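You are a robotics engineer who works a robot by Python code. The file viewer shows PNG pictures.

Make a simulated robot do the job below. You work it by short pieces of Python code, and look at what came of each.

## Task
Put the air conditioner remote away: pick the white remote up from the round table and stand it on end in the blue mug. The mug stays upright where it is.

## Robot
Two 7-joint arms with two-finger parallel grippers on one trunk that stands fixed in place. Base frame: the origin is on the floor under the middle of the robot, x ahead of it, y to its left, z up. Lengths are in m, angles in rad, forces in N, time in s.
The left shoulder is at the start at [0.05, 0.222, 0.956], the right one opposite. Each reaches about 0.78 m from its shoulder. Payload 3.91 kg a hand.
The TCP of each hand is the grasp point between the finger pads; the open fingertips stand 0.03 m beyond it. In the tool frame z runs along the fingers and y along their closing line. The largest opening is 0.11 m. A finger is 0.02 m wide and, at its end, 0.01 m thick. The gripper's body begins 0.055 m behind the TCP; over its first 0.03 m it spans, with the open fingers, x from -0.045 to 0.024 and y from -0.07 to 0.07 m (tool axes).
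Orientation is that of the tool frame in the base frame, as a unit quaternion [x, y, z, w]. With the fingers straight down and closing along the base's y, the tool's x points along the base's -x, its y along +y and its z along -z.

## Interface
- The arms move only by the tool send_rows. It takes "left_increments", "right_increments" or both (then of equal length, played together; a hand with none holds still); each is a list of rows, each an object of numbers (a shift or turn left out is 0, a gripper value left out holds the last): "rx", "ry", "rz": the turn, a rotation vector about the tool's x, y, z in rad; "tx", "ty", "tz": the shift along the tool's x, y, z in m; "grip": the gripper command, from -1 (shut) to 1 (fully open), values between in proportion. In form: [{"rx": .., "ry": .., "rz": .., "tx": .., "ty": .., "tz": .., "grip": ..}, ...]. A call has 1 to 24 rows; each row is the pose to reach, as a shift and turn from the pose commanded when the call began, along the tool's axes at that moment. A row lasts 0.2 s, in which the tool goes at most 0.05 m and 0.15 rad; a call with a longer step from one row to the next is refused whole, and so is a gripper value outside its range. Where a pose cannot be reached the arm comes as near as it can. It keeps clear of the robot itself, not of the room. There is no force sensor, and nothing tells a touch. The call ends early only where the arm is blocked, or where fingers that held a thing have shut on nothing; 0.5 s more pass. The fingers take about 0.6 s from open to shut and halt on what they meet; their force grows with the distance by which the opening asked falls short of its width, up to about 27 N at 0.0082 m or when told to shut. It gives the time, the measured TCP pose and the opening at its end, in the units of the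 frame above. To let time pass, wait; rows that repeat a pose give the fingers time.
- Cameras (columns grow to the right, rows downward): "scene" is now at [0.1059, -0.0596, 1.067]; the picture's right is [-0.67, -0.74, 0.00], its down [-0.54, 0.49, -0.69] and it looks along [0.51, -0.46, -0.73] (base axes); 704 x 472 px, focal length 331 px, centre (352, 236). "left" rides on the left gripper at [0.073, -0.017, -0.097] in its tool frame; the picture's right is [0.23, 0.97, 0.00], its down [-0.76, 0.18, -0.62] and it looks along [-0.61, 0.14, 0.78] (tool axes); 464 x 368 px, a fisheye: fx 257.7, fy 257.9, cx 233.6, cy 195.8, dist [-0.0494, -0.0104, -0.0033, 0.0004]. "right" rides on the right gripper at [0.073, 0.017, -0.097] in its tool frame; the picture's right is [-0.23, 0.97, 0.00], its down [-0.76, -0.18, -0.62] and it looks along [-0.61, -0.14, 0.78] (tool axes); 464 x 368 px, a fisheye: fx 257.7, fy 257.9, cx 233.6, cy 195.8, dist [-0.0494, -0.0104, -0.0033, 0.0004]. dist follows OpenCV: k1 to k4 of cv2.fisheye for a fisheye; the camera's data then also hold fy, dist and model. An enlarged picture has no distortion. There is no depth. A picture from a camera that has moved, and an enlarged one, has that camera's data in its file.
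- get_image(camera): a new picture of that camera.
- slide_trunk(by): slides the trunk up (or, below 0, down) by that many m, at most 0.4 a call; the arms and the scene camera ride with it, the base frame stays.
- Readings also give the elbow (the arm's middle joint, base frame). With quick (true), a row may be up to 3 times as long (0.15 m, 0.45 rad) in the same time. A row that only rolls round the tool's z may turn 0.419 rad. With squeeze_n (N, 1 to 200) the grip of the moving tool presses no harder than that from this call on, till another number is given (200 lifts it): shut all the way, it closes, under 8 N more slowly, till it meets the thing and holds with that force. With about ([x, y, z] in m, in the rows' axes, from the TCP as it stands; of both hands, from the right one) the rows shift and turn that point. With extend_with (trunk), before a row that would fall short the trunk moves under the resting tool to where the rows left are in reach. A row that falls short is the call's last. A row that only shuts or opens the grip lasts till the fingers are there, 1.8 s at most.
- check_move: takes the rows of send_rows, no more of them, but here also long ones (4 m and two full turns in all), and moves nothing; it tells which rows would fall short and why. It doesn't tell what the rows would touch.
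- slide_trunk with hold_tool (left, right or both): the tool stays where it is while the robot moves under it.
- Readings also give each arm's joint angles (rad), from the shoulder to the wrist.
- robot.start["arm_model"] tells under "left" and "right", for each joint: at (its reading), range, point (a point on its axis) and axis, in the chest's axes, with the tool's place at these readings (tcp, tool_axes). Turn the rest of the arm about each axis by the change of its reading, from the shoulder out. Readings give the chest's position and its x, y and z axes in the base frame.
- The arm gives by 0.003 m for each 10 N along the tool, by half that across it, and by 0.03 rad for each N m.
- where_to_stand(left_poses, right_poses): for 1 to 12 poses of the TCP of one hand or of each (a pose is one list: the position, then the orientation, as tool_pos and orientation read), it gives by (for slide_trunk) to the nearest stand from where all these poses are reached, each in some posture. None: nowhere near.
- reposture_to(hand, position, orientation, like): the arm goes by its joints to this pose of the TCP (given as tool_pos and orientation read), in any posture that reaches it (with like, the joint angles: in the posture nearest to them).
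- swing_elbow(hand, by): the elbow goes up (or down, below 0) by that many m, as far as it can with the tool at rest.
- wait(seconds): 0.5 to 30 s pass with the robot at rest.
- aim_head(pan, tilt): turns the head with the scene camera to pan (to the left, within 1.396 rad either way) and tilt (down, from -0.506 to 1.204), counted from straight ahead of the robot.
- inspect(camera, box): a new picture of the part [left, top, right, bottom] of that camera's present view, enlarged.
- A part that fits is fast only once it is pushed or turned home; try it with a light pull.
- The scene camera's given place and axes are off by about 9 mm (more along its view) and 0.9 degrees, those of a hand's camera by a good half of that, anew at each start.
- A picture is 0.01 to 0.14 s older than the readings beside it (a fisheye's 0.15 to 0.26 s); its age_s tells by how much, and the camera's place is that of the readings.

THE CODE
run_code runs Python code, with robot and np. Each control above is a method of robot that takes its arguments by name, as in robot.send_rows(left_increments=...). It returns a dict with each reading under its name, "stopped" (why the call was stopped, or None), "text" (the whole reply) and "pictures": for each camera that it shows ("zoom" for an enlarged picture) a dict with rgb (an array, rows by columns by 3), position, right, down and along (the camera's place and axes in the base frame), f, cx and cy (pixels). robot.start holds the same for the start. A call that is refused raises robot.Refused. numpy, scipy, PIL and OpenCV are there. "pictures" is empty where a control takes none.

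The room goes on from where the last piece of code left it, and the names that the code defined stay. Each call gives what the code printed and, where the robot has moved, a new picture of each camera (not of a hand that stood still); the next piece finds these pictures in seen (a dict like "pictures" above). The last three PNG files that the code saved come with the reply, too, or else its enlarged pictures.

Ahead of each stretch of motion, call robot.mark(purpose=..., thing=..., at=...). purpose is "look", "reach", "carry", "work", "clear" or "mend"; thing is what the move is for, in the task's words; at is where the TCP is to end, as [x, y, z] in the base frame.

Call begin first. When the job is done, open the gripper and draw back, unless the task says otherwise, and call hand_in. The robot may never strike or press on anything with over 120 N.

Request:
begin()

```text
The code runs in /workdir/runs/start0.
t: 0.0
left_tool_pos: [0.4646, -0.0786, 0.926]
left_orientation: [0.0, 1.0, 0.0, 0.001]
left_opening: 0.1101
left_joint angles: [1.869, -0.12, -1.445, 0.974, -1.37, 1.806, -2.005]
left_elbow: [0.3318, 0.1679, 1.0422]
right_tool_pos: [0.3024, -0.3924, 0.8252]
right_orientation: [0.0, 1.0, -0.001, -0.001]
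right_opening: 0.1102
right_joint angles: [-0.133, 1.415, 0.454, 2.166, 1.62, -1.92, 0.559]
right_elbow: [0.0631, -0.5184, 0.9183]
trunk travel left (down, up): [-0.198, 0.285]
chest position: [0.0, 0.0004, 0.9558]
chest axes: [[1.0, 0.0002, 0.0], [-0.0002, 1.0, 0.0], [0.0, 0.0, 1.0]]
head pan, tilt: [-0.737, 0.812]
at 0 s; pictures: scene, right, left
```

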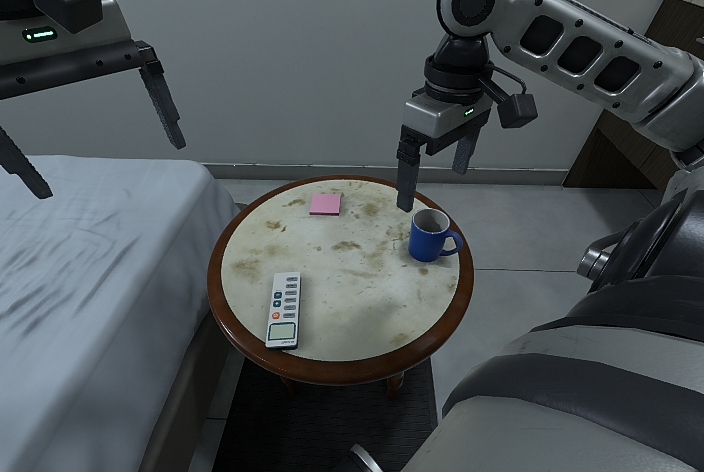

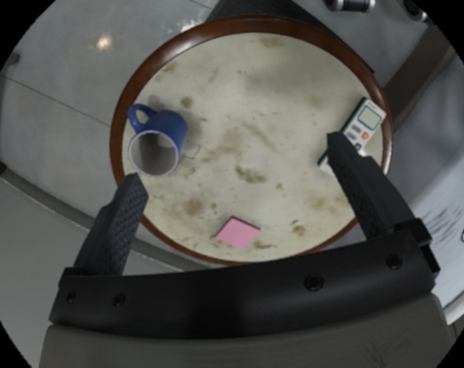

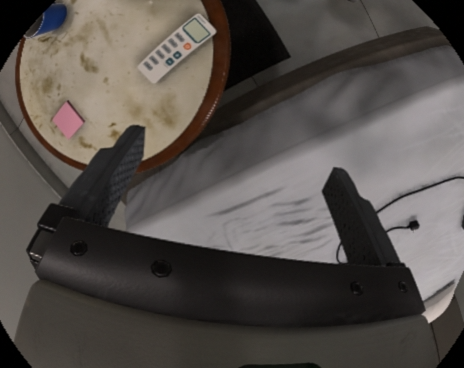

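```python
from PIL import Image
import json
s=robot.start
print(s.keys())
for k,v in s['pictures'].items():
    print(k,{a:b for a,b in v.items() if a!='rgb'})
print(s['arm_model'])
Z={}
Z['s_rem']=robot.inspect(camera='scene',box=[225,260,345,360])['pictures']['zoom']
Z['s_mug']=robot.inspect(camera='scene',box=[380,190,490,275])['pictures']['zoom']
Z['s_tab']=robot.inspect(camera='scene',box=[190,160,500,400])['pictures']['zoom']
for k,v in Z.items():
    print(k,v['rgb'].shape,{a:b for a,b in v.items() if a!='rgb'})
```

```text
dict_keys(['stopped', 'text', 't', 'left_tool_pos', 'left_orientation', 'left_opening', 'left_joint angles', 'left_elbow', 'right_tool_pos', 'right_orientation', 'right_opening', 'right_joint angles', 'right_elbow', 'trunk travel left (down, up)', 'chest position', 'chest axes', 'head pan, tilt', 'pictures', 'arm_model'])
scene {'position': array([ 0.1059, -0.0596,  1.067 ]), 'right': array([-0.6712, -0.7412,  0.    ]), 'down': array([-0.5375,  0.4867, -0.6886]), 'along': array([ 0.5104, -0.4622, -0.7251]), 'f': 331.0, 'cx': 352.0, 'cy': 236.0, 'age_s': 0.037}
right {'position': array([ 0.229 , -0.3744,  0.9226]), 'right': array([ 0.2273,  0.9739, -0.001 ]), 'down': array([ 0.7621, -0.1772,  0.6228]), 'along': array([ 0.6063, -0.1423, -0.7824]), 'f': 257.7, 'cx': 233.6, 'cy': 195.8, 'fy': 257.9, 'dist': array([-0.0494, -0.0104, -0.0033,  0.0004]), 'model': 'fisheye', 'age_s': 0.211}
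left {'position': array([ 0.3922, -0.0967,  1.0234]), 'right': array([-2.283e-01,  9.736e-01, -7.000e-04]), 'down': array([0.7613, 0.1789, 0.6233]), 'along': array([ 0.607 ,  0.1417, -0.782 ]), 'f': 257.7, 'cx': 233.6, 'cy': 195.8, 'fy': 257.9, 'dist': array([-0.0494, -0.0104, -0.0033,  0.0004]), 'model': 'fisheye', 'age_s': 0.183}
{'left': {'at': [1.86942, -0.1206, -1.44548, 0.97302, -1.36991, 1.80711, -2.00503], 'range': [[-1.15192, 2.96706], [-0.40143, 2.56563], [-2.56563, 2.56563], [0.03491, 2.51327], [-2.86234, 2.86234], [-2.00713, 2.00713], [-3.00197, 3.00197]], 'point': [[0.05, 0.1578, 0.0], [0.05, 0.2222, 0.0], [0.1347, 0.2115, 0.0261], [0.3294, 0.1667, 0.0886], [0.3845, 0.0946, 0.114], [0.4646, -0.0781, 0.1599], [0.4646, -0.0781, 0.1049]], 'axis': [[0.0, -1.0, 0.0], [-0.2941, 0.0, 0.9558], [-0.9488, 0.1203, -0.292], [0.2775, -0.1241, -0.9527], [-0.4093, 0.8819, -0.2341], [0.9071, 0.421, -0.0001], [0.0001, 0.0, 1.0]], 'slides': [False, False, False, False, False, False, False], 'tcp': [0.4646, -0.0781, -0.0301], 'tool_axes': [[-1.0, -0.0004, 0.0001], [-0.0004, 1.0, 0.0], [-0.0001, 0.0, -1.0]]}, 'right': {'at': [-0.13352, 1.41581, 0.45309, 2.16595, 1.61984, -1.91986, 0.55868], 'range': [[-1.15192, 2.96706], [-0.40143, 2.56563], [-2.56563, 2.56563], [0.03491, 2.51327], [-2.86234, 2.86234], [-2.00713, 2.00713], [-3.00197, 3.00197]], 'point': [[0.05, -0.1578, 0.0], [0.05, -0.2222, 0.0], [0.0482, -0.3104, -0.0137], [0.0629, -0.5176, -0.0394], [0.1466, -0.4889, -0.0069], [0.3027, -0.3913, 0.06], [0.3027, -0.3914, 0.005]], 'axis': [[0.0, -1.0, 0.0], [-0.9911, 0.0, 0.1331], [-0.0205, -0.988, -0.153], [-0.3156, -0.1388, 0.9387], [0.7971, 0.4979, 0.3416], [0.5297, -0.8482, 0.0003], [-0.0002, -0.0005, -1.0]], 'slides': [False, False, False, False, False, False, False], 'tcp':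 [0.3027, -0.3914, -0.13], 'tool_axes': [[-1.0, 0.0005, 0.0002], [0.0005, 1.0, -0.0005], [-0.0002, -0.0005, -1.0]]}}
s_rem (472, 704, 3) {'position': array([ 0.1059, -0.0596,  1.067 ]), 'right': array([-0.6712, -0.7412,  0.    ]), 'down': array([-0.5375,  0.4867, -0.6886]), 'along': array([ 0.5104, -0.4622, -0.7251]), 'f': 1562.1, 'cx': 668.2, 'cy': -113.3, 'age_s': 0.037}
s_mug (472, 704, 3) {'position': array([ 0.1059, -0.0596,  1.067 ]), 'right': array([-0.6712, -0.7412,  0.    ]), 'down': array([-0.5375,  0.4867, -0.6886]), 'along': array([ 0.5104, -0.4622, -0.7251]), 'f': 1837.8, 'cx': -108.9, 'cy': 255.4, 'age_s': 0.037}
s_tab (472, 704, 3) {'position': array([ 0.1059, -0.0596,  1.067 ]), 'right': array([-0.6712, -0.7412,  0.    ]), 'down': array([-0.5375,  0.4867, -0.6886]), 'along': array([ 0.5104, -0.4622, -0.7251]), 'f': 650.9, 'cx': 365.8, 'cy': 149.5, 'age_s': 0.037}
at 0 s; pictures: 002_zoom.png, 003_zoom.png, 004_zoom.png
```

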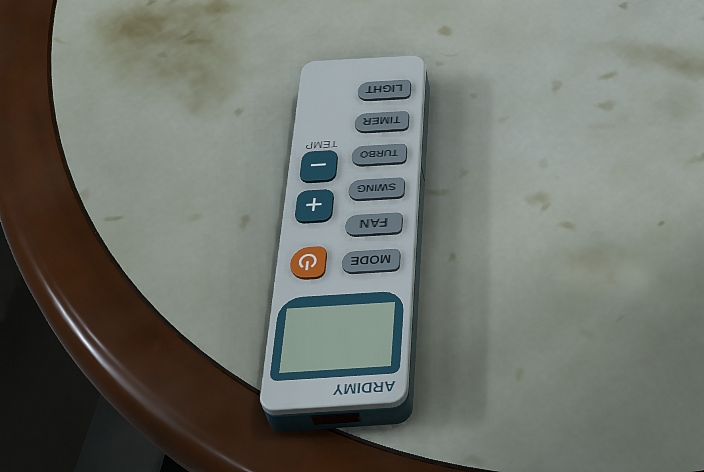

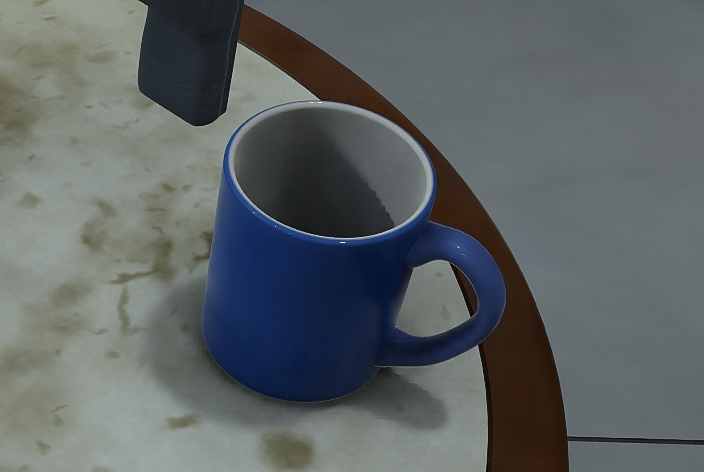

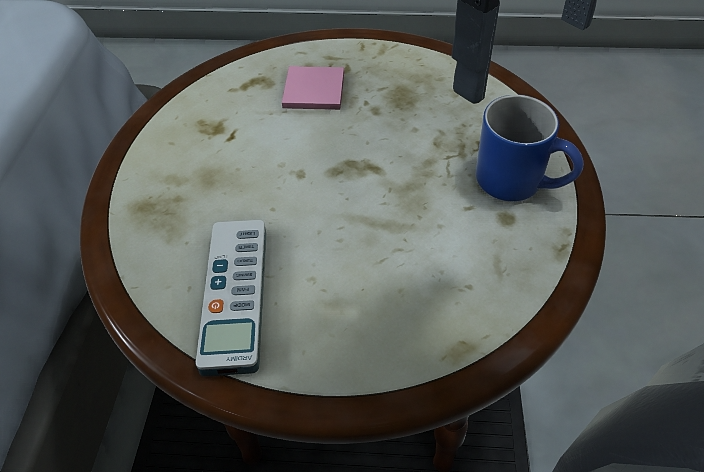

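```python
Z['l_rem']=robot.inspect(camera='left',box=[120,0,240,95])['pictures']['zoom']
Z['r_rem']=robot.inspect(camera='right',box=[290,85,410,185])['pictures']['zoom']
Z['r_mug']=robot.inspect(camera='right',box=[100,90,220,190])['pictures']['zoom']
for k in ['l_rem','r_rem','r_mug']:
    v=Z[k];print(k,v['rgb'].shape,{a:b for a,b in v.items() if a!='rgb'})
```

```text
l_rem (464, 464, 3) {'position': array([ 0.3922, -0.0967,  1.0234]), 'right': array([-2.283e-01,  9.736e-01, -7.000e-04]), 'down': array([0.7613, 0.1789, 0.6233]), 'along': array([ 0.607 ,  0.1417, -0.782 ]), 'f': 632.2, 'cx': 432.4, 'cy': 726.5, 'age_s': 0.183}
r_rem (464, 464, 3) {'position': array([ 0.229 , -0.3744,  0.9226]), 'right': array([ 0.2273,  0.9739, -0.001 ]), 'down': array([ 0.7621, -0.1772,  0.6228]), 'along': array([ 0.6063, -0.1423, -0.7824]), 'f': 637.8, 'cx': -142.4, 'cy': 435.8, 'age_s': 0.211}
r_mug (464, 464, 3) {'position': array([ 0.229 , -0.3744,  0.9226]), 'right': array([ 0.2273,  0.9739, -0.001 ]), 'down': array([ 0.7621, -0.1772,  0.6228]), 'along': array([ 0.6063, -0.1423, -0.7824]), 'f': 802.1, 'cx': 506.4, 'cy': 441.2, 'age_s': 0.211}
at 0 s; pictures: 005_zoom.png, 006_zoom.png, 007_zoom.png
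```

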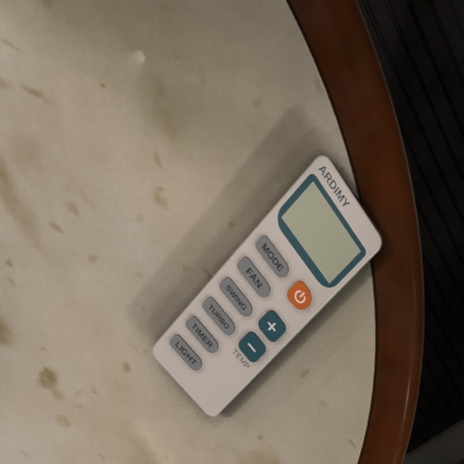

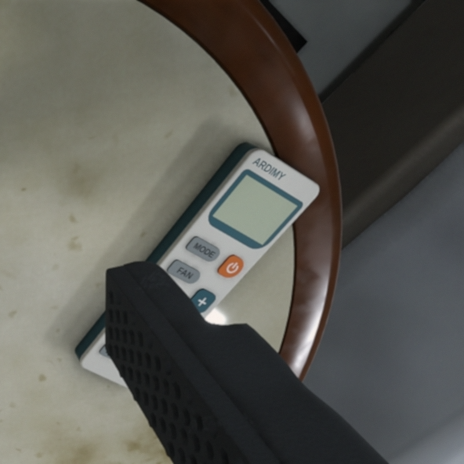

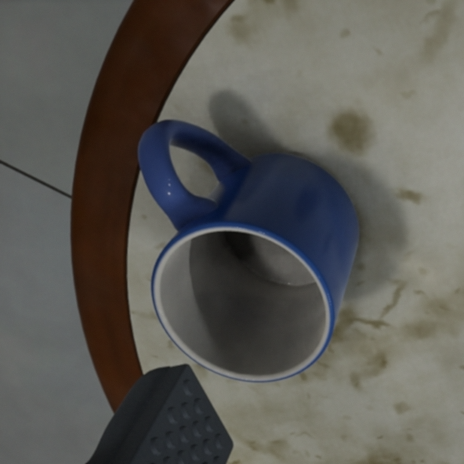

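```python
from scipy.spatial.transform import Rotation as R
from scipy.optimize import least_squares
import cv2
np.set_printoptions(precision=4,suppress=True,linewidth=150)
def ray(c,uv):
    if c.get('model')=='fisheye':
        K=np.array([[c['f'],0,c['cx']],[0,c['fy'],c['cy']],[0,0,1]])
        p=cv2.fisheye.undistortPoints(np.array([[uv]],float),K,np.array(c['dist']))[0,0]
    else:
        p=[(uv[0]-c['cx'])/c['f'],(uv[1]-c['cy'])/c['f']]
    d=p[0]*c['right']+p[1]*c['down']+c['along']
    return np.array(c['position']),d/np.linalg.norm(d)
def proj(c,P):
    P=np.atleast_2d(P)-c['position']
    q=np.c_[P@c['right'],P@c['down'],P@c['along']]
    if c.get('model')=='fisheye':
        K=np.array([[c['f'],0,c['cx']],[0,c['fy'],c['cy']],[0,0,1]])
        return cv2.fisheye.distortPoints((q[:,:2]/q[:,2:])[None],K,np.array(c['dist']))[0]
    return q[:,:2]/q[:,2:]*c['f']+[c['cx'],c['cy']]
def tri(obs):
    A=np.zeros((3,3));b=np.zeros(3);rs=[ray(c,uv) for c,uv in obs]
    for o,d in rs:
        M=np.eye(3)-np.outer(d,d);A+=M;b+=M@o
    P=np.linalg.solve(A,b)
    return P,np.array([np.linalg.norm(np.cross(P-o,d)) for o,d in rs])
def onz(c,uv,z):
    o,d=ray(c,uv);return o+d*(z-o[2])/d[2]
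print('power',tri([(Z['s_rem'],(308.5,262)),(Z['l_rem'],(300,296)),(Z['r_rem'],(232,267.5))]))
print('plus',tri([(Z['s_rem'],(314,204.5)),(Z['l_rem'],(272,327)),(Z['r_rem'],(202.5,302))]))
print('minus',tri([(Z['s_rem'],(318.5,164.5)),(Z['l_rem'],(252,348))]))
print('light',tri([(Z['s_rem'],(384.5,89.5)),(Z['l_rem'],(186,353))]))
print('stain',tri([(Z['s_mug'],(288,449)),(Z['r_mug'],(351,131))]))
Z['r_tab']=robot.inspect(camera='right',box=[100,0,400,280])['pictures']['zoom']
Z['l_tab']=robot.inspect(camera='left',box=[10,0,160,150])['pictures']['zoom']
Z['r_mid']=robot.inspect(camera='right',box=[170,120,320,270])['pictures']['zoom']
```

```text
power (array([ 0.4502, -0.1716,  0.5136]), array([0.01  , 0.0028, 0.0099]))
plus (array([ 0.472 , -0.1884,  0.5135]), array([0.0106, 0.0029, 0.0101]))
minus (array([ 0.4928, -0.2064,  0.4869]), array([0.0032, 0.0032]))
light (array([ 0.507 , -0.2524,  0.4871]), array([0.0043, 0.0043]))
stain (array([ 0.3458, -0.4943,  0.459 ]), array([0.0044, 0.0044]))
at 0 s; pictures: 008_zoom.png, 009_zoom.png, 010_zoom.png
```

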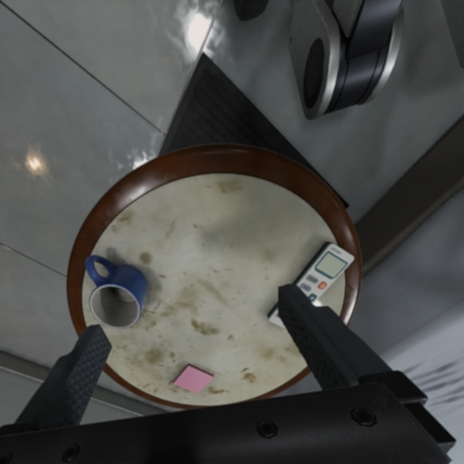

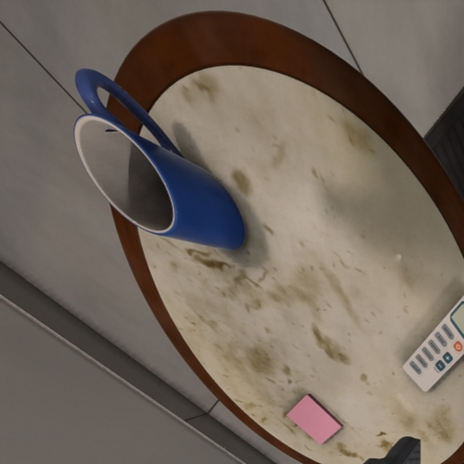

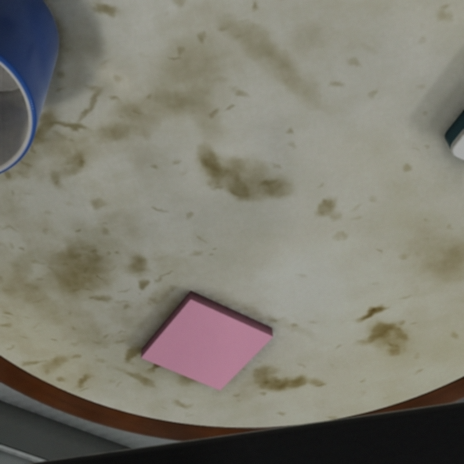

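```python
Z['r_tab2']=robot.inspect(camera='right',box=[125,30,385,255])['pictures']['zoom']
Z['r_a']=robot.inspect(camera='right',box=[130,25,270,165])['pictures']['zoom']
Z['r_b']=robot.inspect(camera='right',box=[235,25,375,165])['pictures']['zoom']
Z['l_a']=robot.inspect(camera='left',box=[15,0,105,90])['pictures']['zoom']
Z['l_b']=robot.inspect(camera='left',box=[30,60,150,170])['pictures']['zoom']
Z['l_c']=robot.inspect(camera='left',box=[90,30,220,160])['pictures']['zoom']
Z['l_d']=robot.inspect(camera='left',box=[70,0,170,80])['pictures']['zoom']
def ortho(cams,z,x0=0.2,x1=0.8,y0=-0.68,y1=-0.08,res=0.001):
    xs=np.arange(x1,x0,-res);ys=np.arange(y1,y0,-res)
    X,Y=np.meshgrid(xs,ys,indexing='ij');P=np.c_[X.ravel(),Y.ravel(),np.full(X.size,z)]
    out=np.zeros(X.shape+(3,),np.uint8)
    for c in cams:
        uv=proj(c,P).reshape(X.shape+(2,)).astype(np.float32)
        im=cv2.remap(np.ascontiguousarray(c['rgb']),uv[...,0],uv[...,1],cv2.INTER_CUBIC)
        h,w=c['rgb'].shape[:2]
        m=(uv[...,0]>1)&(uv[...,0]<w-2)&(uv[...,1]>1)&(uv[...,1]<h-2)
        out[m]=im[m]
    return out,X,Y
z0=0.49
Os,X,Y=ortho([Z['s_tab']],z0)
Or,_,_=ortho([Z[k] for k in ['r_tab','r_a','r_b','r_mid','r_mug','r_rem']],z0)
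Ol,_,_=ortho([Z[k] for k in ['l_tab','l_a','l_b','l_c','l_d','l_rem']],z0)
Image.fromarray(np.hstack([Os,Or,Ol])).save('o.png')
```

```text
at 0 s; pictures: o.png
```

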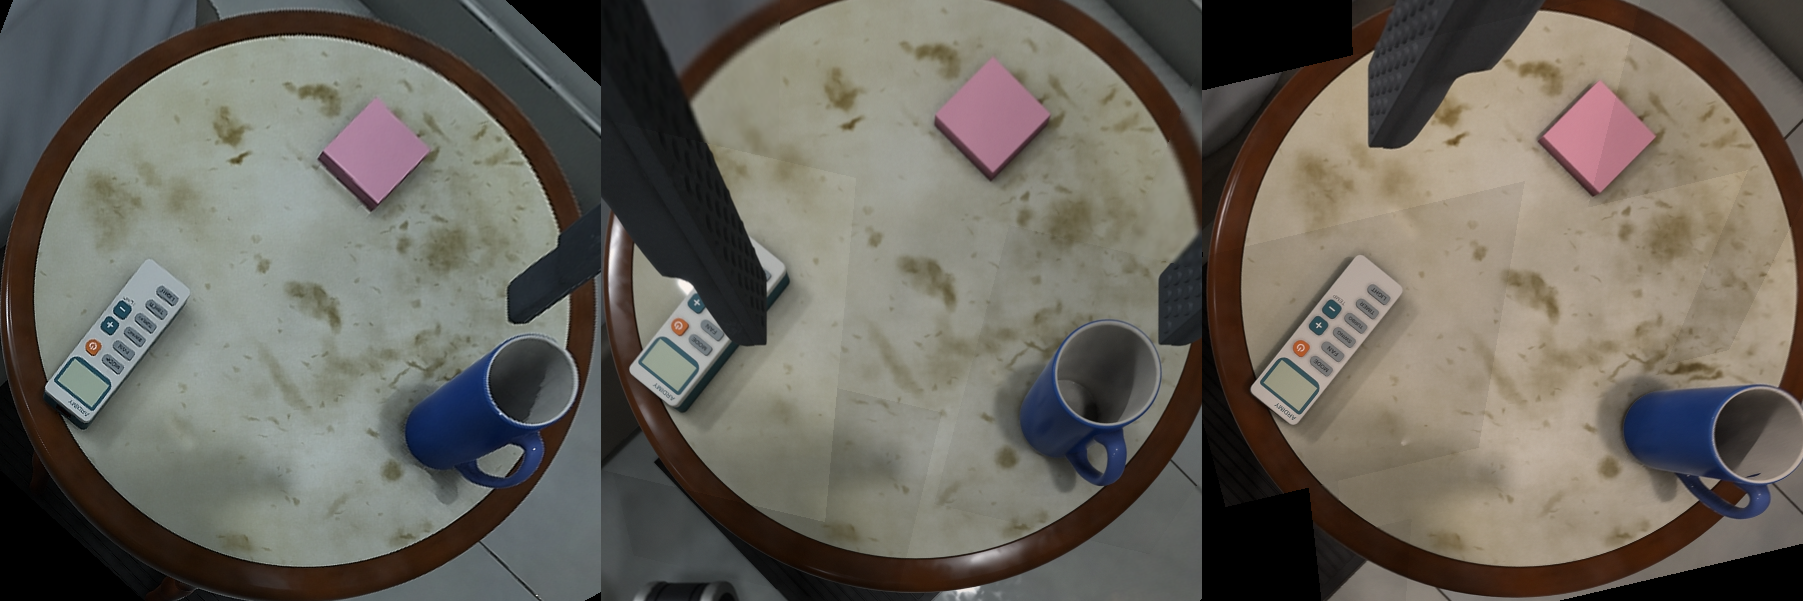

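```python
def hp(im):
    g=im[...,2].astype(np.float32);g=np.log(g+5)
    return cv2.GaussianBlur(g,(0,0),1.2)-cv2.GaussianBlur(g,(0,0),8)
Hs,Hr,Hl=hp(Os),hp(Or),hp(Ol)
def match(A,B,u,v,r=20,sr=48):
    T=A[v-r:v+r+1,u-r:u+r+1]
    u0,v0=max(0,u-r-sr),max(0,v-r-sr)
    S=B[v0:v+r+sr+1,u0:u+r+sr+1]
    m=cv2.matchTemplate(S,T,cv2.TM_CCOEFF_NORMED);_,mx,_,l=cv2.minMaxLoc(m)
    i,j=l
    if not(0<i<m.shape[1]-1 and 0<j<m.shape[0]-1):return None,0
    dx=0.5*(m[j,i-1]-m[j,i+1])/(m[j,i-1]-2*m[j,i]+m[j,i+1]);dy=0.5*(m[j-1,i]-m[j+1,i])/(m[j-1,i]-2*m[j,i]+m[j+1,i])
    return np.array([u0+i+dx+r,v0+j+dy+r]),mx
def o2w(uv): return np.array([0.8-uv[1]*0.001,-0.08-uv[0]*0.001,z0])
cp={k:np.array(s['pictures'][k]['position']) for k in ['scene','right','left']}
def dirn(k,P): d=P-cp[k];return d/np.linalg.norm(d)
M=[]
for (u,v) in [(238,158),(315,95),(262,264),(312,300),(403,240),(392,470),(280,380),(235,535),(405,525),(447,252),(385,375),(345,358),(490,150),(245,415),(300,410),(150,215),(175,195),(335,505),(435,290),(365,420),(185,428),(300,210),(360,300),(165,130)]:
    a,ma=match(Hs,Hr,u,v);b,mb=match(Hs,Hl,u,v)
    print(u,v,None if a is None else a-[u,v],round(ma,2),None if b is None else b-[u,v],round(mb,2))
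    o={'scene':dirn('scene',o2w((u,v)))}
    if ma>0.72:o['right']=dirn('right',o2w(a))
    if mb>0.72:o['left']=dirn('left',o2w(b))
    if len(o)>1:M.append((o,True,o2w((u,v))))
for obs in [{'scene':('s_rem',(308.5,262)),'left':('l_rem',(300,296)),'right':('r_rem',(232,267.5))},{'scene':('s_rem',(314,204.5)),'left':('l_rem',(272,327)),'right':('r_rem',(202.5,302))},{'scene':('s_rem',(318.5,164.5)),'left':('l_rem',(252,348))},{'scene':('s_rem',(384.5,89.5)),'left':('l_rem',(186,353))}]:
    M.append(({k:ray(Z[n],uv)[1] for k,(n,uv) in obs.items()},False,onz(Z[obs['scene'][0]],obs['scene'][1],0.5)))
names=['scene','right','left']
sig={'scene':(0.006,0.009),'right':(0.003,0.005),'left':(0.003,0.005)}
def res(x):
    r=[]
    C={k:(x[6*i:6*i+3],R.from_rotvec(x[6*i+3:6*i+6])) for i,k in enumerate(names)}
    for i,k in enumerate(names):
        r+=list(x[6*i:6*i+3]/sig[k][0])+list(x[6*i+3:6*i+6]/sig[k][1])
    for j,(o,t,_) in enumerate(M):
        P=x[19+3*j:22+3*j]
        if t:r.append((P[2]-x[18])/0.0002)
        for k,d in o.items():
            e=P-cp[k]-C[k][0];e/=np.linalg.norm(e)
            r+=list((e-C[k][1].apply(d))/0.001)
    return np.array(r)
x0=np.r_[np.zeros(18),0.49,np.concatenate([m[2] for m in M])]
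sol=least_squares(res,x0,loss='soft_l1',f_scale=2)
x=sol.x;print(x[:18].reshape(3,6),x[18],sol.cost,np.abs(sol.fun).max())
print(np.sqrt(np.diag(np.linalg.inv(sol.jac.T@sol.jac)))[:22])
print(x[19:].reshape(-1,3)[-4:])
```

```text
238 158 [ 11.3911 -34.5854] 0.98 [ 15.1427 -18.8493] 0.98
315 95 [ 17.1049 -39.9369] 0.98 [ 19.0783 -22.4102] 0.98
262 264 [ 10.8032 -26.5378] 0.98 [ 14.2043 -12.7205] 0.99
312 300 [ 13.5077 -24.0303] 0.97 [ 15.8537 -10.9657] 0.99
403 240 [ 19.6736 -28.4338] 0.96 [ 20.1325 -13.7367] 0.98
392 470 [ 14.0501 -13.0623] 0.98 [15.2723 -3.1954] 0.98
280 380 [  9.6439 -18.6823] 0.99 [13.1335 -7.3409] 0.97
235 535 [ 5.4509 -9.186 ] 0.99 [ 8.1042 -0.9611] 0.99
405 525 [ 34.7604 -20.1602] 0.93 [15.8366 -1.0101] 0.99
447 252 [ 21.9825 -26.7567] 0.92 [ 21.3244 -12.6143] 0.95
385 375 [ 15.9476 -18.9623] 0.94 [16.963  -7.0975] 0.98
345 358 [ 13.341  -19.5972] 0.97 [15.5074 -7.7067] 0.99
490 150 [ 28.9158 -36.5457] 0.95 [ 26.5504 -18.7446] 0.97
245 415 [  8.2047 -16.7313] 0.76 [11.2701 -5.9361] 0.97
300 410 [ 10.2589 -17.2979] 0.93 [13.3749 -6.1929] 0.98
150 215 [ 46.7166 -27.6591] 0.7 [ 10.0871 -16.5143] 0.96
175 195 [  6.9003 -31.999 ] 0.94 [ 11.5849 -15.8501] 0.93
335 505 [  9.7595 -11.46  ] 0.94 [12.9473 -2.016 ] 0.99
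435 290 [ 20.1609 -24.5691] 0.93 [ 20.0287 -10.8195] 0.97
365 420 [ 13.8105 -15.2727] 0.96 [15.1293 -4.9112] 0.98
185 428 [  0.3345 -13.9383] 0.65 [ 9.8386 -2.2946] 0.55
300 210 [ 13.7963 -30.4189] 0.9 [ 15.9327 -15.5664] 0.56
360 300 [ 14.9542 -24.7188] 0.93 [ 16.8595 -11.2401] 0.96
165 130 [  8.094  -37.4231] 0.94 [-6.2673 24.2879] 0.48
[[ 0.0003 -0.0009  0.0139 -0.005  -0.014  -0.0068]
 [-0.0009  0.0019 -0.0027  0.0008  0.0019  0.0004]
 [ 0.0008 -0.0017  0.0002 -0.0025 -0.0008  0.0021]] 0.506020813928628 139.75041295849084 30.105488706115068
[0.0033 0.0033 0.0032 0.0033 0.0033 0.0035 0.0023 0.0029 0.0026 0.0033 0.0031 0.0034 0.0025 0.0026 0.0024 0.0033 0.0033 0.0034 0.0065 0.0056 0.0032
 0.0065]
[[ 0.4497 -0.1752  0.5278]
 [ 0.471  -0.1916  0.5281]
 [ 0.4868 -0.2044  0.5261]
 [ 0.5003 -0.2481  0.526 ]]
at 0 s; pictures: none, as the robot has not moved
```

```python
del M[8][0]['right']
sol=least_squares(res,x0,loss='soft_l1',f_scale=2)
x=sol.x;print(x[:18].reshape(3,6),x[18],sol.cost,np.abs(sol.fun).max())
print(x[19:].reshape(-1,3)[-4:])
CC={k:(x[6*i:6*i+3],R.from_rotvec(x[6*i+3:6*i+6])) for i,k in enumerate(names)}
def cor(c,k):
    c=dict(c);t,r=CC[k];c['position']=c['position']+t
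    for a in['right','down','along']:c[a]=r.apply(c[a])
    return c
zt=x[18]
S=cor(Z['s_rem'],'scene');L=cor(Z['l_rem'],'left');Rr=cor(Z['r_rem'],'right')
for nm,a,b,c in [('scr1',(395,302),(281,218),(213,215)),('scr2',(391.5,366),(313.5,181),(247,174)),('scr3',(280,372.5),(361,251),(298,205.5)),('scr4',(287,308),(329,282),(263,244))]:
    print(nm,tri([(S,a),(L,b),(Rr,c)]))
ztop=zt+0.019
cs=np.array([onz(S,uv,ztop) for uv in [(301,62),(426,55),(408,403),(259,412)]]);print(cs,np.linalg.norm(cs-np.roll(cs,1,0),axis=1))
cl=np.array([onz(L,uv,ztop) for uv in [(213,420),(150,350),(322,151),(385,244)]]);print(cl,np.linalg.norm(cl-np.roll(cl,1,0),axis=1))
Sm=cor(Z['s_mug'],'scene');Rm=cor(Z['r_mug'],'right');Lm=cor(Z['l_tab'],'left')
rim=[(Sm,[(224,160),(240,125),(310,100),(385,118),(436,180),(415,222),(342,244),(265,220)]),(Rm,[(151,285),(175,240),(225,225),(290,245),(335,315),(315,362),(255,382),(180,348)])]
def rr(p):
    return [np.linalg.norm(onz(c,uv,p[2])[:2]-p[:2])-p[3] for c,l in rim for uv in l]
so=least_squares(rr,[0.37,-0.52,0.6,0.04]);print(so.x,so.fun)
def draw(c,Ps,col=(255,0,0),im=None):
    im=np.ascontiguousarray(c['rgb']).copy() if im is None else im
    for u,v in proj(c,Ps): cv2.circle(im,(int(round(u)),int(round(v))),1,col,-1)
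    return im
th=np.linspace(0,2*np.pi,48)
def circ(x,y,z,r):return np.c_[x+r*np.cos(th),y+r*np.sin(th),np.full(len(th),z)]
mg=so.x
Ps=np.r_[circ(*mg),circ(mg[0],mg[1],zt,mg[3]),circ(*mg[:3],mg[3]-0.0045)]
Image.fromarray(np.hstack([draw(Sm,Ps)[:464],draw(Rm,Ps),draw(Lm,Ps)])).save('m.png')
```

```text
[[-0.0005 -0.0008  0.0137 -0.0032 -0.0144 -0.0071]
 [-0.0004  0.0018 -0.0027  0.0025  0.004   0.0017]
 [ 0.0005 -0.0016  0.0002 -0.0005 -0.0009  0.0012]] 0.5054282610639746 14.391545373015685 2.289753166650032
[[ 0.4494 -0.1742  0.5273]
 [ 0.4707 -0.1906  0.5275]
 [ 0.4866 -0.2034  0.5255]
 [ 0.5    -0.2472  0.5254]]
scr1 (array([ 0.4119, -0.1895,  0.5256]), array([0.0004, 0.0006, 0.0004]))
scr2 (array([ 0.3904, -0.1724,  0.5258]), array([0.0004, 0.0002, 0.0002]))
scr3 (array([ 0.417 , -0.1395,  0.5262]), array([0.0004, 0.0002, 0.0002]))
scr4 (array([ 0.4377, -0.1567,  0.5268]), array([0.0002, 0.0001, 0.0001]))
[[ 0.5389 -0.2289  0.5244]
 [ 0.5038 -0.2725  0.5244]
 [ 0.3743 -0.1687  0.5244]
 [ 0.4094 -0.1255  0.5244]] [0.1658 0.0559 0.166  0.0557]
[[ 0.5394 -0.2287  0.5244]
 [ 0.5041 -0.2715  0.5244]
 [ 0.3761 -0.1693  0.5244]
 [ 0.4103 -0.1254  0.5244]] [0.1653 0.0555 0.1638 0.0556]
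[ 0.3725 -0.5264  0.6016  0.0397] [-0.0007 -0.0007 -0.0001 -0.0002  0.0008  0.0005  0.0008 -0.0004  0.0001 -0.0007 -0.0011 -0.0003  0.001   0.0004  0.0005  0.    ]
at 0 s; pictures: m.png
```

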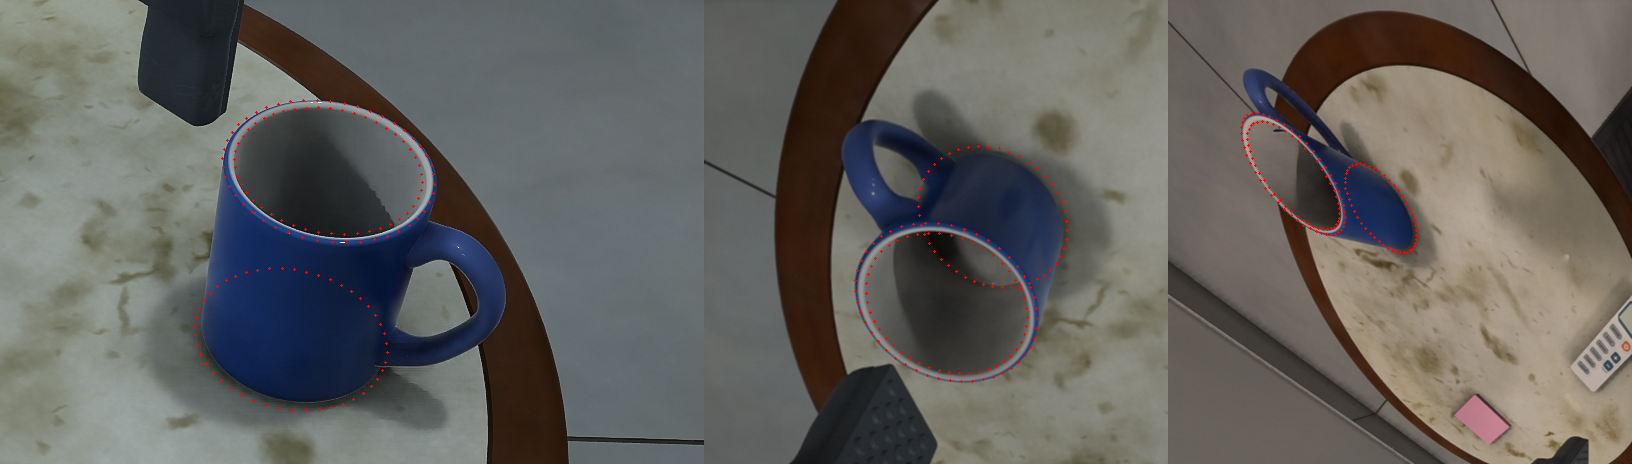

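```python
cen=(cs.mean(0)+cl.mean(0))/2
dv=(cs[0]+cs[1]-cs[2]-cs[3]+cl[0]+cl[1]-cl[2]-cl[3]);dv/=np.linalg.norm(dv)
yaw0=np.arctan2(dv[1],dv[0]);print(cen,dv,np.degrees(yaw0))
Rdown=R.from_quat([0,1,0,0])
def ori(yaw,tilt): # tilt>0: fingers lean forward along yaw
    return R.from_euler('z',yaw)*R.from_euler('y',-tilt)*Rdown
def rows(p0,r0,poses):
    out=[]
    for q in poses:
        t=r0.inv().apply(q[0]-p0);w=(r0.inv()*q[1]).as_rotvec()
        o=dict(zip(['tx','ty','tz','rx','ry','rz'],map(float,np.r_[t,w])))
        if len(q)>2 and q[2] is not None:o['grip']=float(q[2])
        out.append(o)
    return out
p0=np.array(s['right_tool_pos']);r0=R.from_quat(s['right_orientation'])
up=np.array([0,0,1.])
for tl in [40,45]:
  tilt=np.radians(tl)
  rg=ori(yaw0,tilt);zg=rg.apply([0,0,1])
  tip=cen-dv*(0.0825-0.05);tip[2]=zt+0.003+0.01*np.sin(tilt)
  pg=tip-0.03*zg
  for yw in [-105,-120,-135]:
    y1=np.radians(yw);h=np.array([np.cos(y1),np.sin(y1),0])
    pp=np.array([mg[0],mg[1],zt+0.008+0.134])+h*0.022
    poses=[(pg-0.08*zg,rg),(pg,rg),(pg+0.05*up,rg)]
    for f in [0.25,0.5,0.75,1]:
        p=pg+(pp-pg)*f;p[2]=pg[2]+0.05+(pp[2]+0.115-pg[2]-0.05)*np.sin(f*np.pi/2)
        poses.append((p,ori(yaw0+(y1-yaw0)*f,tilt-f*np.pi/2)))
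    rp=poses[-1][1]
    poses+=[(pp,rp),(pp-0.07*rp.apply([0,0,1])+0.04*up,rp)]
    try:print(tl,yw,robot.check_move(right_increments=rows(p0,r0,poses))['text'])
    except robot.Refused as e:print(e)
```

```text
[ 0.457  -0.1988  0.5244] [ 0.7809 -0.6247  0.    ] -38.65656310133952
40 -105 right hand would fall short: row 1, 2, 3, 4, 8, 9 (row 1: joint 1, 2 at its end (1 is at the shoulder); short by 0.114 m and 0.314 rad; the last pose is in reach with the trunk moved by -0.05 m; with extend_with the robot looks for a place from which the rows are in reach)
40 -120 right hand would fall short: row 1, 2, 3, 4, 8, 9 (row 1: joint 1, 2 at its end (1 is at the shoulder); short by 0.114 m and 0.314 rad; another posture of the arm reaches the last pose; with extend_with the robot looks for a place from which the rows are in reach)
40 -135 right hand would fall short: row 1, 2, 3, 4 (row 1: joint 1, 2 at its end (1 is at the shoulder); short by 0.114 m and 0.314 rad; another posture of the arm reaches the last pose; with extend_with the robot looks for a place from which the rows are in reach)
45 -105 right hand would fall short: row 1, 2, 3, 4, 8, 9 (row 1: joint 1, 2 at its end (1 is at the shoulder); short by 0.126 m and 0.367 rad; another posture of the arm reaches the last pose; with extend_with the robot looks for a place from which the rows are in reach)
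45 -120 right hand would fall short: row 1, 2, 3, 4 (row 1: joint 1, 2 at its end (1 is at the shoulder); short by 0.126 m and 0.367 rad; another posture of the arm reaches the last pose; with extend_with the robot looks for a place from which the rows are in reach)
45 -135 right hand would fall short: row 1, 2, 3, 4 (row 1: joint 1, 2 at its end (1 is at the shoulder); short by 0.126 m and 0.367 rad; another posture of the arm reaches the last pose; with extend_with the robot looks for a place from which the rows are in reach)
at 0 s; pictures: scene
```

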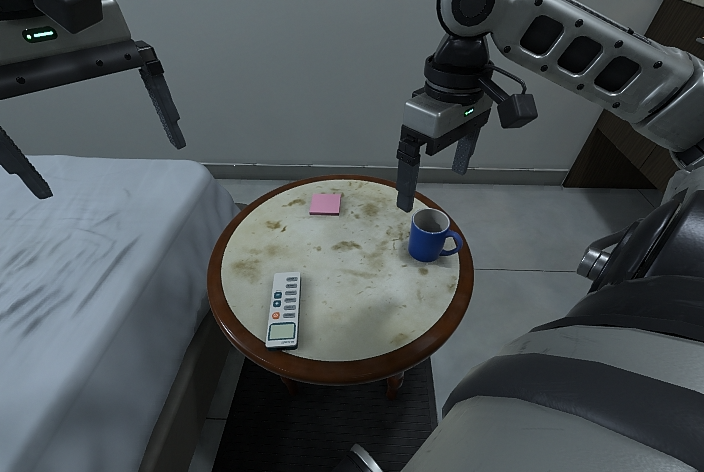

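```python
am=s['arm_model']['right'];q0=np.array(am['at']);lim=np.array(am['range']);pts=np.array(am['point']);axs=np.array(am['axis']);axs/=np.linalg.norm(axs,axis=1)[:,None]
chest=np.array(s['chest position'])
T0=np.array(am['tool_axes']).T
def rod(a,t):
    K=np.array([[0,-a[2],a[1]],[a[2],0,-a[0]],[-a[1],a[0],0]]);return np.eye(3)+np.sin(t)*K+(1-np.cos(t))*K@K
def fk(q,ch=None):
    ch=chest if ch is None else ch
    Rm_=np.eye(3);t=np.zeros(3);P=[];A=[]
    for i in range(7):
        P.append(Rm_@pts[i]+t+ch);A.append(Rm_@axs[i])
        r=rod(axs[i],q[i]-q0[i]);t=t+Rm_@(pts[i]-r@pts[i]);Rm_=Rm_@r
    return Rm_@np.array(am['tcp'])+t+ch,Rm_@T0,np.array(P),np.array(A)
def ik(p,r,q,ch=None,n=80):
    q=q.copy();Rt=r.as_matrix()
    for _ in range(n):
        pp_,Rr_,P,A=fk(q,ch)
        e=np.r_[p-pp_,0.3*R.from_matrix(Rt@Rr_.T).as_rotvec()]
        if np.linalg.norm(e)<1e-4:break
        J=np.r_[np.cross(A,pp_-P).T,0.3*A.T]
        dq=J.T@np.linalg.solve(J@J.T+1e-4*np.eye(6),e);dq*=min(1,0.3/np.abs(dq).max())
        q=np.clip(q+dq,lim[:,0],lim[:,1])
    return q,np.linalg.norm(e)
rng=np.random.default_rng(0)
def sols(p,r,ch=None,N=50):
    o=[]
    for _ in range(N):
        q,e=ik(p,r,rng.uniform(lim[:,0],lim[:,1]),ch)
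        if e<2e-4 and all(np.abs(q-a).max()>0.3 for a in o):o.append(q)
    return sorted(o,key=lambda q:(q[5]>0,q[2]))
tilt=np.radians(40);rg=ori(yaw0,tilt);zg=rg.apply([0,0,1]);pg=tip-0.03*zg
for nm,p,r in [('pre',pg-0.08*zg,rg),('grasp',pg,rg),('place',pp,ori(np.radians(-135),tilt-np.pi/2))]:
    print(nm,p)
    for q in sols(p,r):print(q.round(2),fk(q)[2][3].round(2),fk(q)[2][5].round(2))
```

```text
pre [ 0.3764 -0.1343  0.5998]
[ 1.54  0.2  -2.35  1.99  0.83 -1.52  2.74] [ 0.34 -0.27  0.93] [ 0.28 -0.06  0.75]
[ 1.26  0.4  -2.03  1.99  0.6  -1.74  2.49] [ 0.32 -0.32  0.86] [ 0.28 -0.06  0.75]
[ 0.31  0.35 -1.01  1.99 -0.26 -1.91  1.56] [ 0.15 -0.31  0.69] [ 0.28 -0.06  0.75]
[-0.25 -0.4  -0.33  1.99 -0.96 -1.33  0.78] [ 0.   -0.1   0.69] [ 0.28 -0.06  0.75]
[ 1.55  0.2  -2.35  1.99 -2.3   1.51 -0.39] [ 0.34 -0.27  0.94] [ 0.28 -0.06  0.75]
[ 1.19  0.42 -1.96  1.99 -2.59  1.78 -0.71] [ 0.31 -0.33  0.85] [ 0.28 -0.06  0.75]
[ 0.87  0.49 -1.61  1.99 -2.86  1.91 -1.  ] [ 0.26 -0.34  0.78] [ 0.28 -0.06  0.75]
[ 0.3   0.34 -0.99  1.99  2.86  1.91 -1.6 ] [ 0.14 -0.31  0.69] [ 0.28 -0.06  0.75]
[-0.21 -0.29 -0.39  1.99  2.24  1.43 -2.28] [ 0.01 -0.13  0.68] [ 0.28 -0.06  0.75]
grasp [ 0.4166 -0.1665  0.5385]
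[ 1.52  0.13 -2.57  1.75  0.8  -1.24  2.78] [ 0.35 -0.25  0.92] [ 0.32 -0.09  0.68]
[ 0.97  0.51 -1.81  1.75  0.33 -1.6   2.22] [ 0.27 -0.35  0.8 ] [ 0.32 -0.09  0.68]
[ 0.21  0.31 -0.82  1.75 -0.33 -1.6   1.47] [ 0.12 -0.3   0.68] [ 0.32 -0.09  0.68]
[-0.1  -0.23 -0.24  1.75 -0.79 -1.25  0.92] [ 0.04 -0.15  0.67] [ 0.32 -0.09  0.68]
[ 1.52  0.13 -2.57  1.75 -2.34  1.24 -0.37] [ 0.35 -0.25  0.92] [ 0.32 -0.09  0.68]
[ 1.07  0.48 -1.94  1.75 -2.73  1.56 -0.84] [ 0.29 -0.34  0.82] [ 0.32 -0.09  0.68]
[ 0.06  0.15 -0.6   1.75  2.63  1.51 -1.88] [ 0.09 -0.25  0.66] [ 0.32 -0.09  0.68]
[-0.14 -0.4  -0.1   1.75  2.25  1.12 -2.35] [ 0.03 -0.1   0.68] [ 0.32 -0.09  0.68]
place [ 0.357  -0.5419  0.6474]
[ 2.95  2.25 -2.57  1.21  1.71 -1.47  1.68] [ 0.03 -0.46  0.78] [ 0.25 -0.64  0.77]
[-1.15  2.11 -0.46  1.21 -2.14 -1.21  0.56] [ 0.19 -0.48  1.  ] [ 0.25 -0.64  0.77]
[-0.89  1.5   0.25  1.21  2.86 -0.97  1.23] [ 0.05 -0.52  0.93] [ 0.25 -0.64  0.77]
[-0.41  1.12  0.38  1.21  2.1  -1.23  1.59] [ 0.02 -0.49  0.83] [ 0.25 -0.64  0.77]
[-0.09  0.8   0.67  1.21  1.54 -1.59  1.68] [ 0.05 -0.44  0.76] [ 0.25 -0.64  0.77]
[ 0.33  0.52  1.08  1.21  0.84 -2.01  1.51] [ 0.14 -0.38  0.72] [ 0.25 -0.64  0.77]
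[ 1.21  0.47  1.94  1.21 -0.84 -2.01  0.63] [ 0.29 -0.37  0.86] [ 0.25 -0.64  0.77]
[ 1.73  0.78  2.45  1.21 -1.68 -1.49  0.46] [ 0.25 -0.44  0.97] [ 0.25 -0.64  0.77]
[ 2.97  2.27 -2.55  1.21 -1.47  1.5  -1.46] [ 0.03 -0.46  0.77] [ 0.25 -0.64  0.77]
[ 1.81  1.59 -2.52  1.21 -0.18  0.96 -1.97] [ 0.06 -0.52  0.94] [ 0.25 -0.64  0.77]
[ 1.37  1.59 -2.1   1.21 -0.15  0.96 -1.98] [ 0.06 -0.52  0.94] [ 0.25 -0.64  0.77]
[ 1.03  1.58 -1.77  1.21 -0.14  0.96 -1.99] [ 0.06 -0.52  0.94] [ 0.25 -0.64  0.77]
[ 0.34  1.59 -1.09  1.21 -0.12  0.96 -2.  ] [ 0.06 -0.52  0.95] [ 0.25 -0.64  0.77]
[-0.92  1.51  0.27  1.21 -0.26  0.97 -1.92] [ 0.05 -0.52  0.93] [ 0.25 -0.64  0.77]
[-0.4   1.11  0.39  1.21 -1.06  1.23 -1.55] [ 0.02 -0.49  0.83] [ 0.25 -0.64  0.77]
[-0.21  0.9   0.57  1.21 -1.41  1.46 -1.47] [ 0.03 -0.46  0.78] [ 0.25 -0.64  0.77]
[ 0.05  0.68  0.81  1.21 -1.84  1.75 -1.48] [ 0.08 -0.42  0.73] [ 0.25 -0.64  0.77]
[ 1.26  0.48  1.99  1.21  2.22  1.97 -2.55] [ 0.29 -0.38  0.87] [ 0.25 -0.64  0.77]
[ 1.52  0.62  2.25  1.21  1.79  1.72 -2.67] [ 0.28 -0.41  0.93] [ 0.25 -0.64  0.77]
[ 2.95  1.55  2.57  1.21 -0.09  0.96 -2.02] [ 0.07 -0.52  0.95] [ 0.25 -0.64  0.77]
at 0 s; pictures: none, as the robot has not moved
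```

```python
pre=pg-0.08*zg
def carry(pg,pp,y1,tilt,N=16):
    o=[]
    for f in np.linspace(0,1,N+1)[1:]:
        p=pg+(pp-pg)*f;p[2]=pg[2]+0.05+(pp[2]+0.115-pg[2]-0.05)*np.sin(f*np.pi/2)
        o.append((p,ori(yaw0+(y1-yaw0)*f,tilt-f*np.pi/2)))
    return o
q=q0.copy()
for f in np.linspace(0,1,11)[1:]:
    q,e=ik(p0+(pre-p0)*f,ori(yaw0*f,tilt*f),q);print(round(f,1),q.round(2),round(e,4),fk(q)[2][3].round(2))
for qq in [[0.31,0.35,-1.01,1.99,-0.26,-1.91,1.56],[0.87,0.49,-1.61,1.99,0.28,-1.91,2.14],[1.26,0.4,-2.03,1.99,0.6,-1.74,2.49]]:
    qp,e=ik(pre,rg,np.array(qq));print('---',qp)
    for f in np.linspace(0,1,6):
        a=fk(q0+(qp-q0)*f);print('  j',a[0],a[1][:,2],a[2][5])
    q,e=ik(pg,rg,qp)
    for i,(p,r) in enumerate(carry(pg,pp,np.radians(-135),tilt)):
        q,e=ik(p,r,q)
        if i%2:print('  c',q.round(2),round(e,4),fk(q)[2][3].round(2))
    q,e=ik(pp,r,q);print('  p',q.round(2),e)
for nm,pw in [('same',1),('lag',2),('lag3',3),('lead',0.5)]:
    ps=[(p0+(pre-p0)*f,ori(yaw0*f**pw,tilt*f**pw)) for f in np.linspace(0,1,15)[1:]]+[(pg,rg)]
    print(nm,robot.check_move(right_increments=rows(p0,r0,ps))['text'])
```

```text
0.1 [-0.15  1.42  0.38  2.25  1.55 -1.78  0.7 ] 0.0 [ 0.06 -0.52  0.92]
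0.2 [-0.15  1.53  0.23  2.33  1.48 -1.56  0.89] 0.0001 [ 0.07 -0.52  0.95]
0.3 [-0.35  1.83  0.2   2.39  1.42 -1.2   1.15] 0.0 [ 0.1  -0.51  1.02]
0.4 [-0.61  2.01  0.32  2.43  1.24 -1.04  1.49] 0.0 [ 0.14 -0.49  1.05]
0.5 [-0.85  2.18  0.44  2.44  1.03 -1.02  1.86] 0.0 [ 0.19 -0.46  1.06]
0.6 [-1.06  2.34  0.56  2.42  0.88 -1.1   2.17] 0.0 [ 0.25 -0.43  1.05]
0.7 [-1.15  2.57  0.57  2.36  0.81 -1.14  2.47] 0.008 [ 0.29 -0.37  1.04]
0.8 [-1.15  2.57  0.65  2.3   0.8  -1.28  2.64] 0.0985 [ 0.29 -0.37  1.05]
0.9 [-1.15  2.57  0.7   2.24  0.8  -1.4   2.79] 0.1797 [ 0.29 -0.37  1.05]
1.0 [-1.15  2.57  0.73  2.19  0.83 -1.51  2.95] 0.2569 [ 0.29 -0.37  1.05]
--- [ 0.3124  0.3489 -1.0096  1.9891 -0.2631 -1.9106  1.5616]
  j [ 0.3027 -0.391   0.8258] [-0.0002 -0.0005 -1.    ] [ 0.3027 -0.3909  1.0158]
  j [ 0.3148 -0.4043  0.7373] [-0.028  -0.0838 -0.9961] [ 0.3201 -0.3884  0.9266]
  j [ 0.3249 -0.3805  0.6574] [-0.0387 -0.1906 -0.9809] [ 0.3322 -0.3443  0.8438]
  j [ 0.3399 -0.3231  0.6013] [ 0.0293 -0.3086 -0.9507] [ 0.3343 -0.2644  0.7819]
  j [ 0.3602 -0.2385  0.5798] [ 0.2147 -0.3982 -0.8918] [ 0.3193 -0.1628  0.7492]
  j [ 0.3764 -0.1343  0.5998] [ 0.502  -0.4015 -0.766 ] [ 0.281  -0.058   0.7453]
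  c [ 0.35  0.45 -0.69  1.99  0.07 -1.95  1.53] 0.0 [ 0.16 -0.34  0.7 ]
  c [ 0.47  0.66 -0.61  2.01  0.54 -2.01  1.77] 0.0004 [ 0.17 -0.4   0.75]
  c [ 0.45  0.8  -0.4   1.98  0.86 -2.01  1.88] 0.0001 [ 0.16 -0.43  0.77]
  c [ 0.36  0.88 -0.12  1.9   1.1  -2.    1.92] 0.0 [ 0.14 -0.45  0.78]
  c [ 0.24  0.92  0.16  1.79  1.27 -1.98  1.95] 0.0 [ 0.11 -0.46  0.79]
  c [ 0.14  0.92  0.42  1.66  1.38 -1.96  1.96] 0.0 [ 0.09 -0.46  0.79]
  c [ 0.08  0.88  0.65  1.52  1.43 -1.93  1.96] 0.0 [ 0.08 -0.46  0.78]
  c [ 0.06  0.83  0.84  1.39  1.46 -1.87  1.95] 0.0 [ 0.07 -0.45  0.77]
  p [ 0.02  0.71  0.78  1.21  1.35 -1.72  1.67] 7.464361523479563e-06
--- [ 0.87    0.4883 -1.6123  1.989   0.2781 -1.9062  2.1379]
  j [ 0.3027 -0.391   0.8258] [-0.0002 -0.0005 -1.    ] [ 0.3027 -0.3909  1.0158]
  j [ 0.3125 -0.3825  0.7413] [-0.0754 -0.0245 -0.9969] [ 0.3268 -0.3778  0.9307]
  j [ 0.3258 -0.3374  0.6693] [-0.1114 -0.1001 -0.9887] [ 0.3469 -0.3183  0.8571]
  j [ 0.3421 -0.271   0.6212] [-0.0451 -0.2309 -0.9719] [ 0.3506 -0.2271  0.8059]
  j [ 0.3596 -0.1996  0.5993] [ 0.1679 -0.3636 -0.9163] [ 0.3276 -0.1305  0.7734]
  j [ 0.3764 -0.1343  0.5998] [ 0.502  -0.4015 -0.766 ] [ 0.281  -0.0581  0.7453]
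  c [ 0.92  0.74 -1.4   1.99  0.59 -1.76  2.08] 0.0 [ 0.24 -0.41  0.82]
  c [ 0.92  0.92 -1.22  2.01  0.89 -1.73  2.1 ] 0.0 [ 0.21 -0.45  0.84]
  c [ 0.91  1.11 -1.06  1.98  1.18 -1.65  2.1 ] 0.0 [ 0.17 -0.48  0.87]
  c [ 0.87  1.29 -0.94  1.9   1.46 -1.54  2.06] 0.0 [ 0.13 -0.5   0.9 ]
  c [ 0.8   1.48 -0.88  1.79  1.75 -1.39  1.98] 0.0 [ 0.09 -0.52  0.93]
  c [ 0.74  1.64 -0.91  1.66  2.07 -1.23  1.85] 0.0 [ 0.06 -0.52  0.97]
  c [ 0.72  1.75 -1.04  1.52  2.44 -1.11  1.66] 0.0 [ 0.03 -0.52  0.99]
  c [ 0.76  1.8  -1.23  1.39  2.82 -1.04  1.45] 0.0 [ 0.02 -0.52  1.  ]
  p [ 0.91  1.58 -1.64  1.2   2.86 -0.97  1.15] 0.048072104652612864
--- [ 1.2595  0.3967 -2.0325  1.9889  0.6018 -1.7449  2.4874]
  j [ 0.3027 -0.391   0.8258] [-0.0002 -0.0005 -1.    ] [ 0.3027 -0.3909  1.0158]
  j [ 0.3158 -0.3581  0.7391] [-0.0823  0.0572 -0.995 ] [ 0.3314 -0.3689  0.9282]
  j [ 0.3317 -0.284   0.6719] [-0.1272  0.0291 -0.9914] [ 0.3558 -0.2895  0.8603]
  j [ 0.3416 -0.2017  0.6307] [-0.0676 -0.1037 -0.9923] [ 0.3544 -0.182   0.8192]
  j [ 0.3499 -0.1456  0.6072] [ 0.1535 -0.2841 -0.9464] [ 0.3206 -0.0916  0.787 ]
  j [ 0.3764 -0.1343  0.5998] [ 0.502  -0.4015 -0.766 ] [ 0.2809 -0.0581  0.7453]
  c [ 1.37  0.7  -1.94  1.99  0.83 -1.53  2.35] 0.0 [ 0.28 -0.4   0.9 ]
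  c [ 1.43  0.93 -1.83  2.01  1.09 -1.47  2.27] 0.0 [ 0.24 -0.45  0.92]
  c [ 1.48  1.15 -1.75  1.98  1.34 -1.41  2.17] 0.0 [ 0.19 -0.49  0.94]
  c [ 1.5   1.34 -1.68  1.9   1.58 -1.37  2.07] 0.0 [ 0.14 -0.51  0.95]
  c [ 1.51  1.5  -1.64  1.79  1.8  -1.33  1.97] 0.0 [ 0.09 -0.52  0.95]
  c [ 1.51  1.62 -1.63  1.66  2.02 -1.28  1.87] 0.0 [ 0.05 -0.52  0.95]
  c [ 1.5   1.72 -1.67  1.52  2.26 -1.2   1.76] 0.0 [ 0.03 -0.52  0.96]
  c [ 1.52  1.79 -1.77  1.39  2.54 -1.12  1.62] 0.0 [ 0.   -0.52  0.95]
  p [ 1.73  1.59 -2.44  1.2   2.86 -0.96  1.17] 0.036868399815173425
same every row is in reach
lag every row is in reach
lag3 right hand would fall short: row 11, 12, 13, 14, 15 (row 11: joint 1, 2 at its end (1 is at the shoulder); short by 0.008 m and 0.035 rad; another posture of the arm reaches the last pose; with extend_with the robot looks for a place from which the rows are in reach)
lead right hand would fall short: row 6, 10, 11, 12, 13, 14, 15 (row 6: joint 4 at its end (1 is at the shoulder); short by 0.024 m and 0.052 rad; another posture of the arm reaches the last pose; with extend_with the robot looks for a place from which the rows are in reach)
at 0 s; pictures: scene
```

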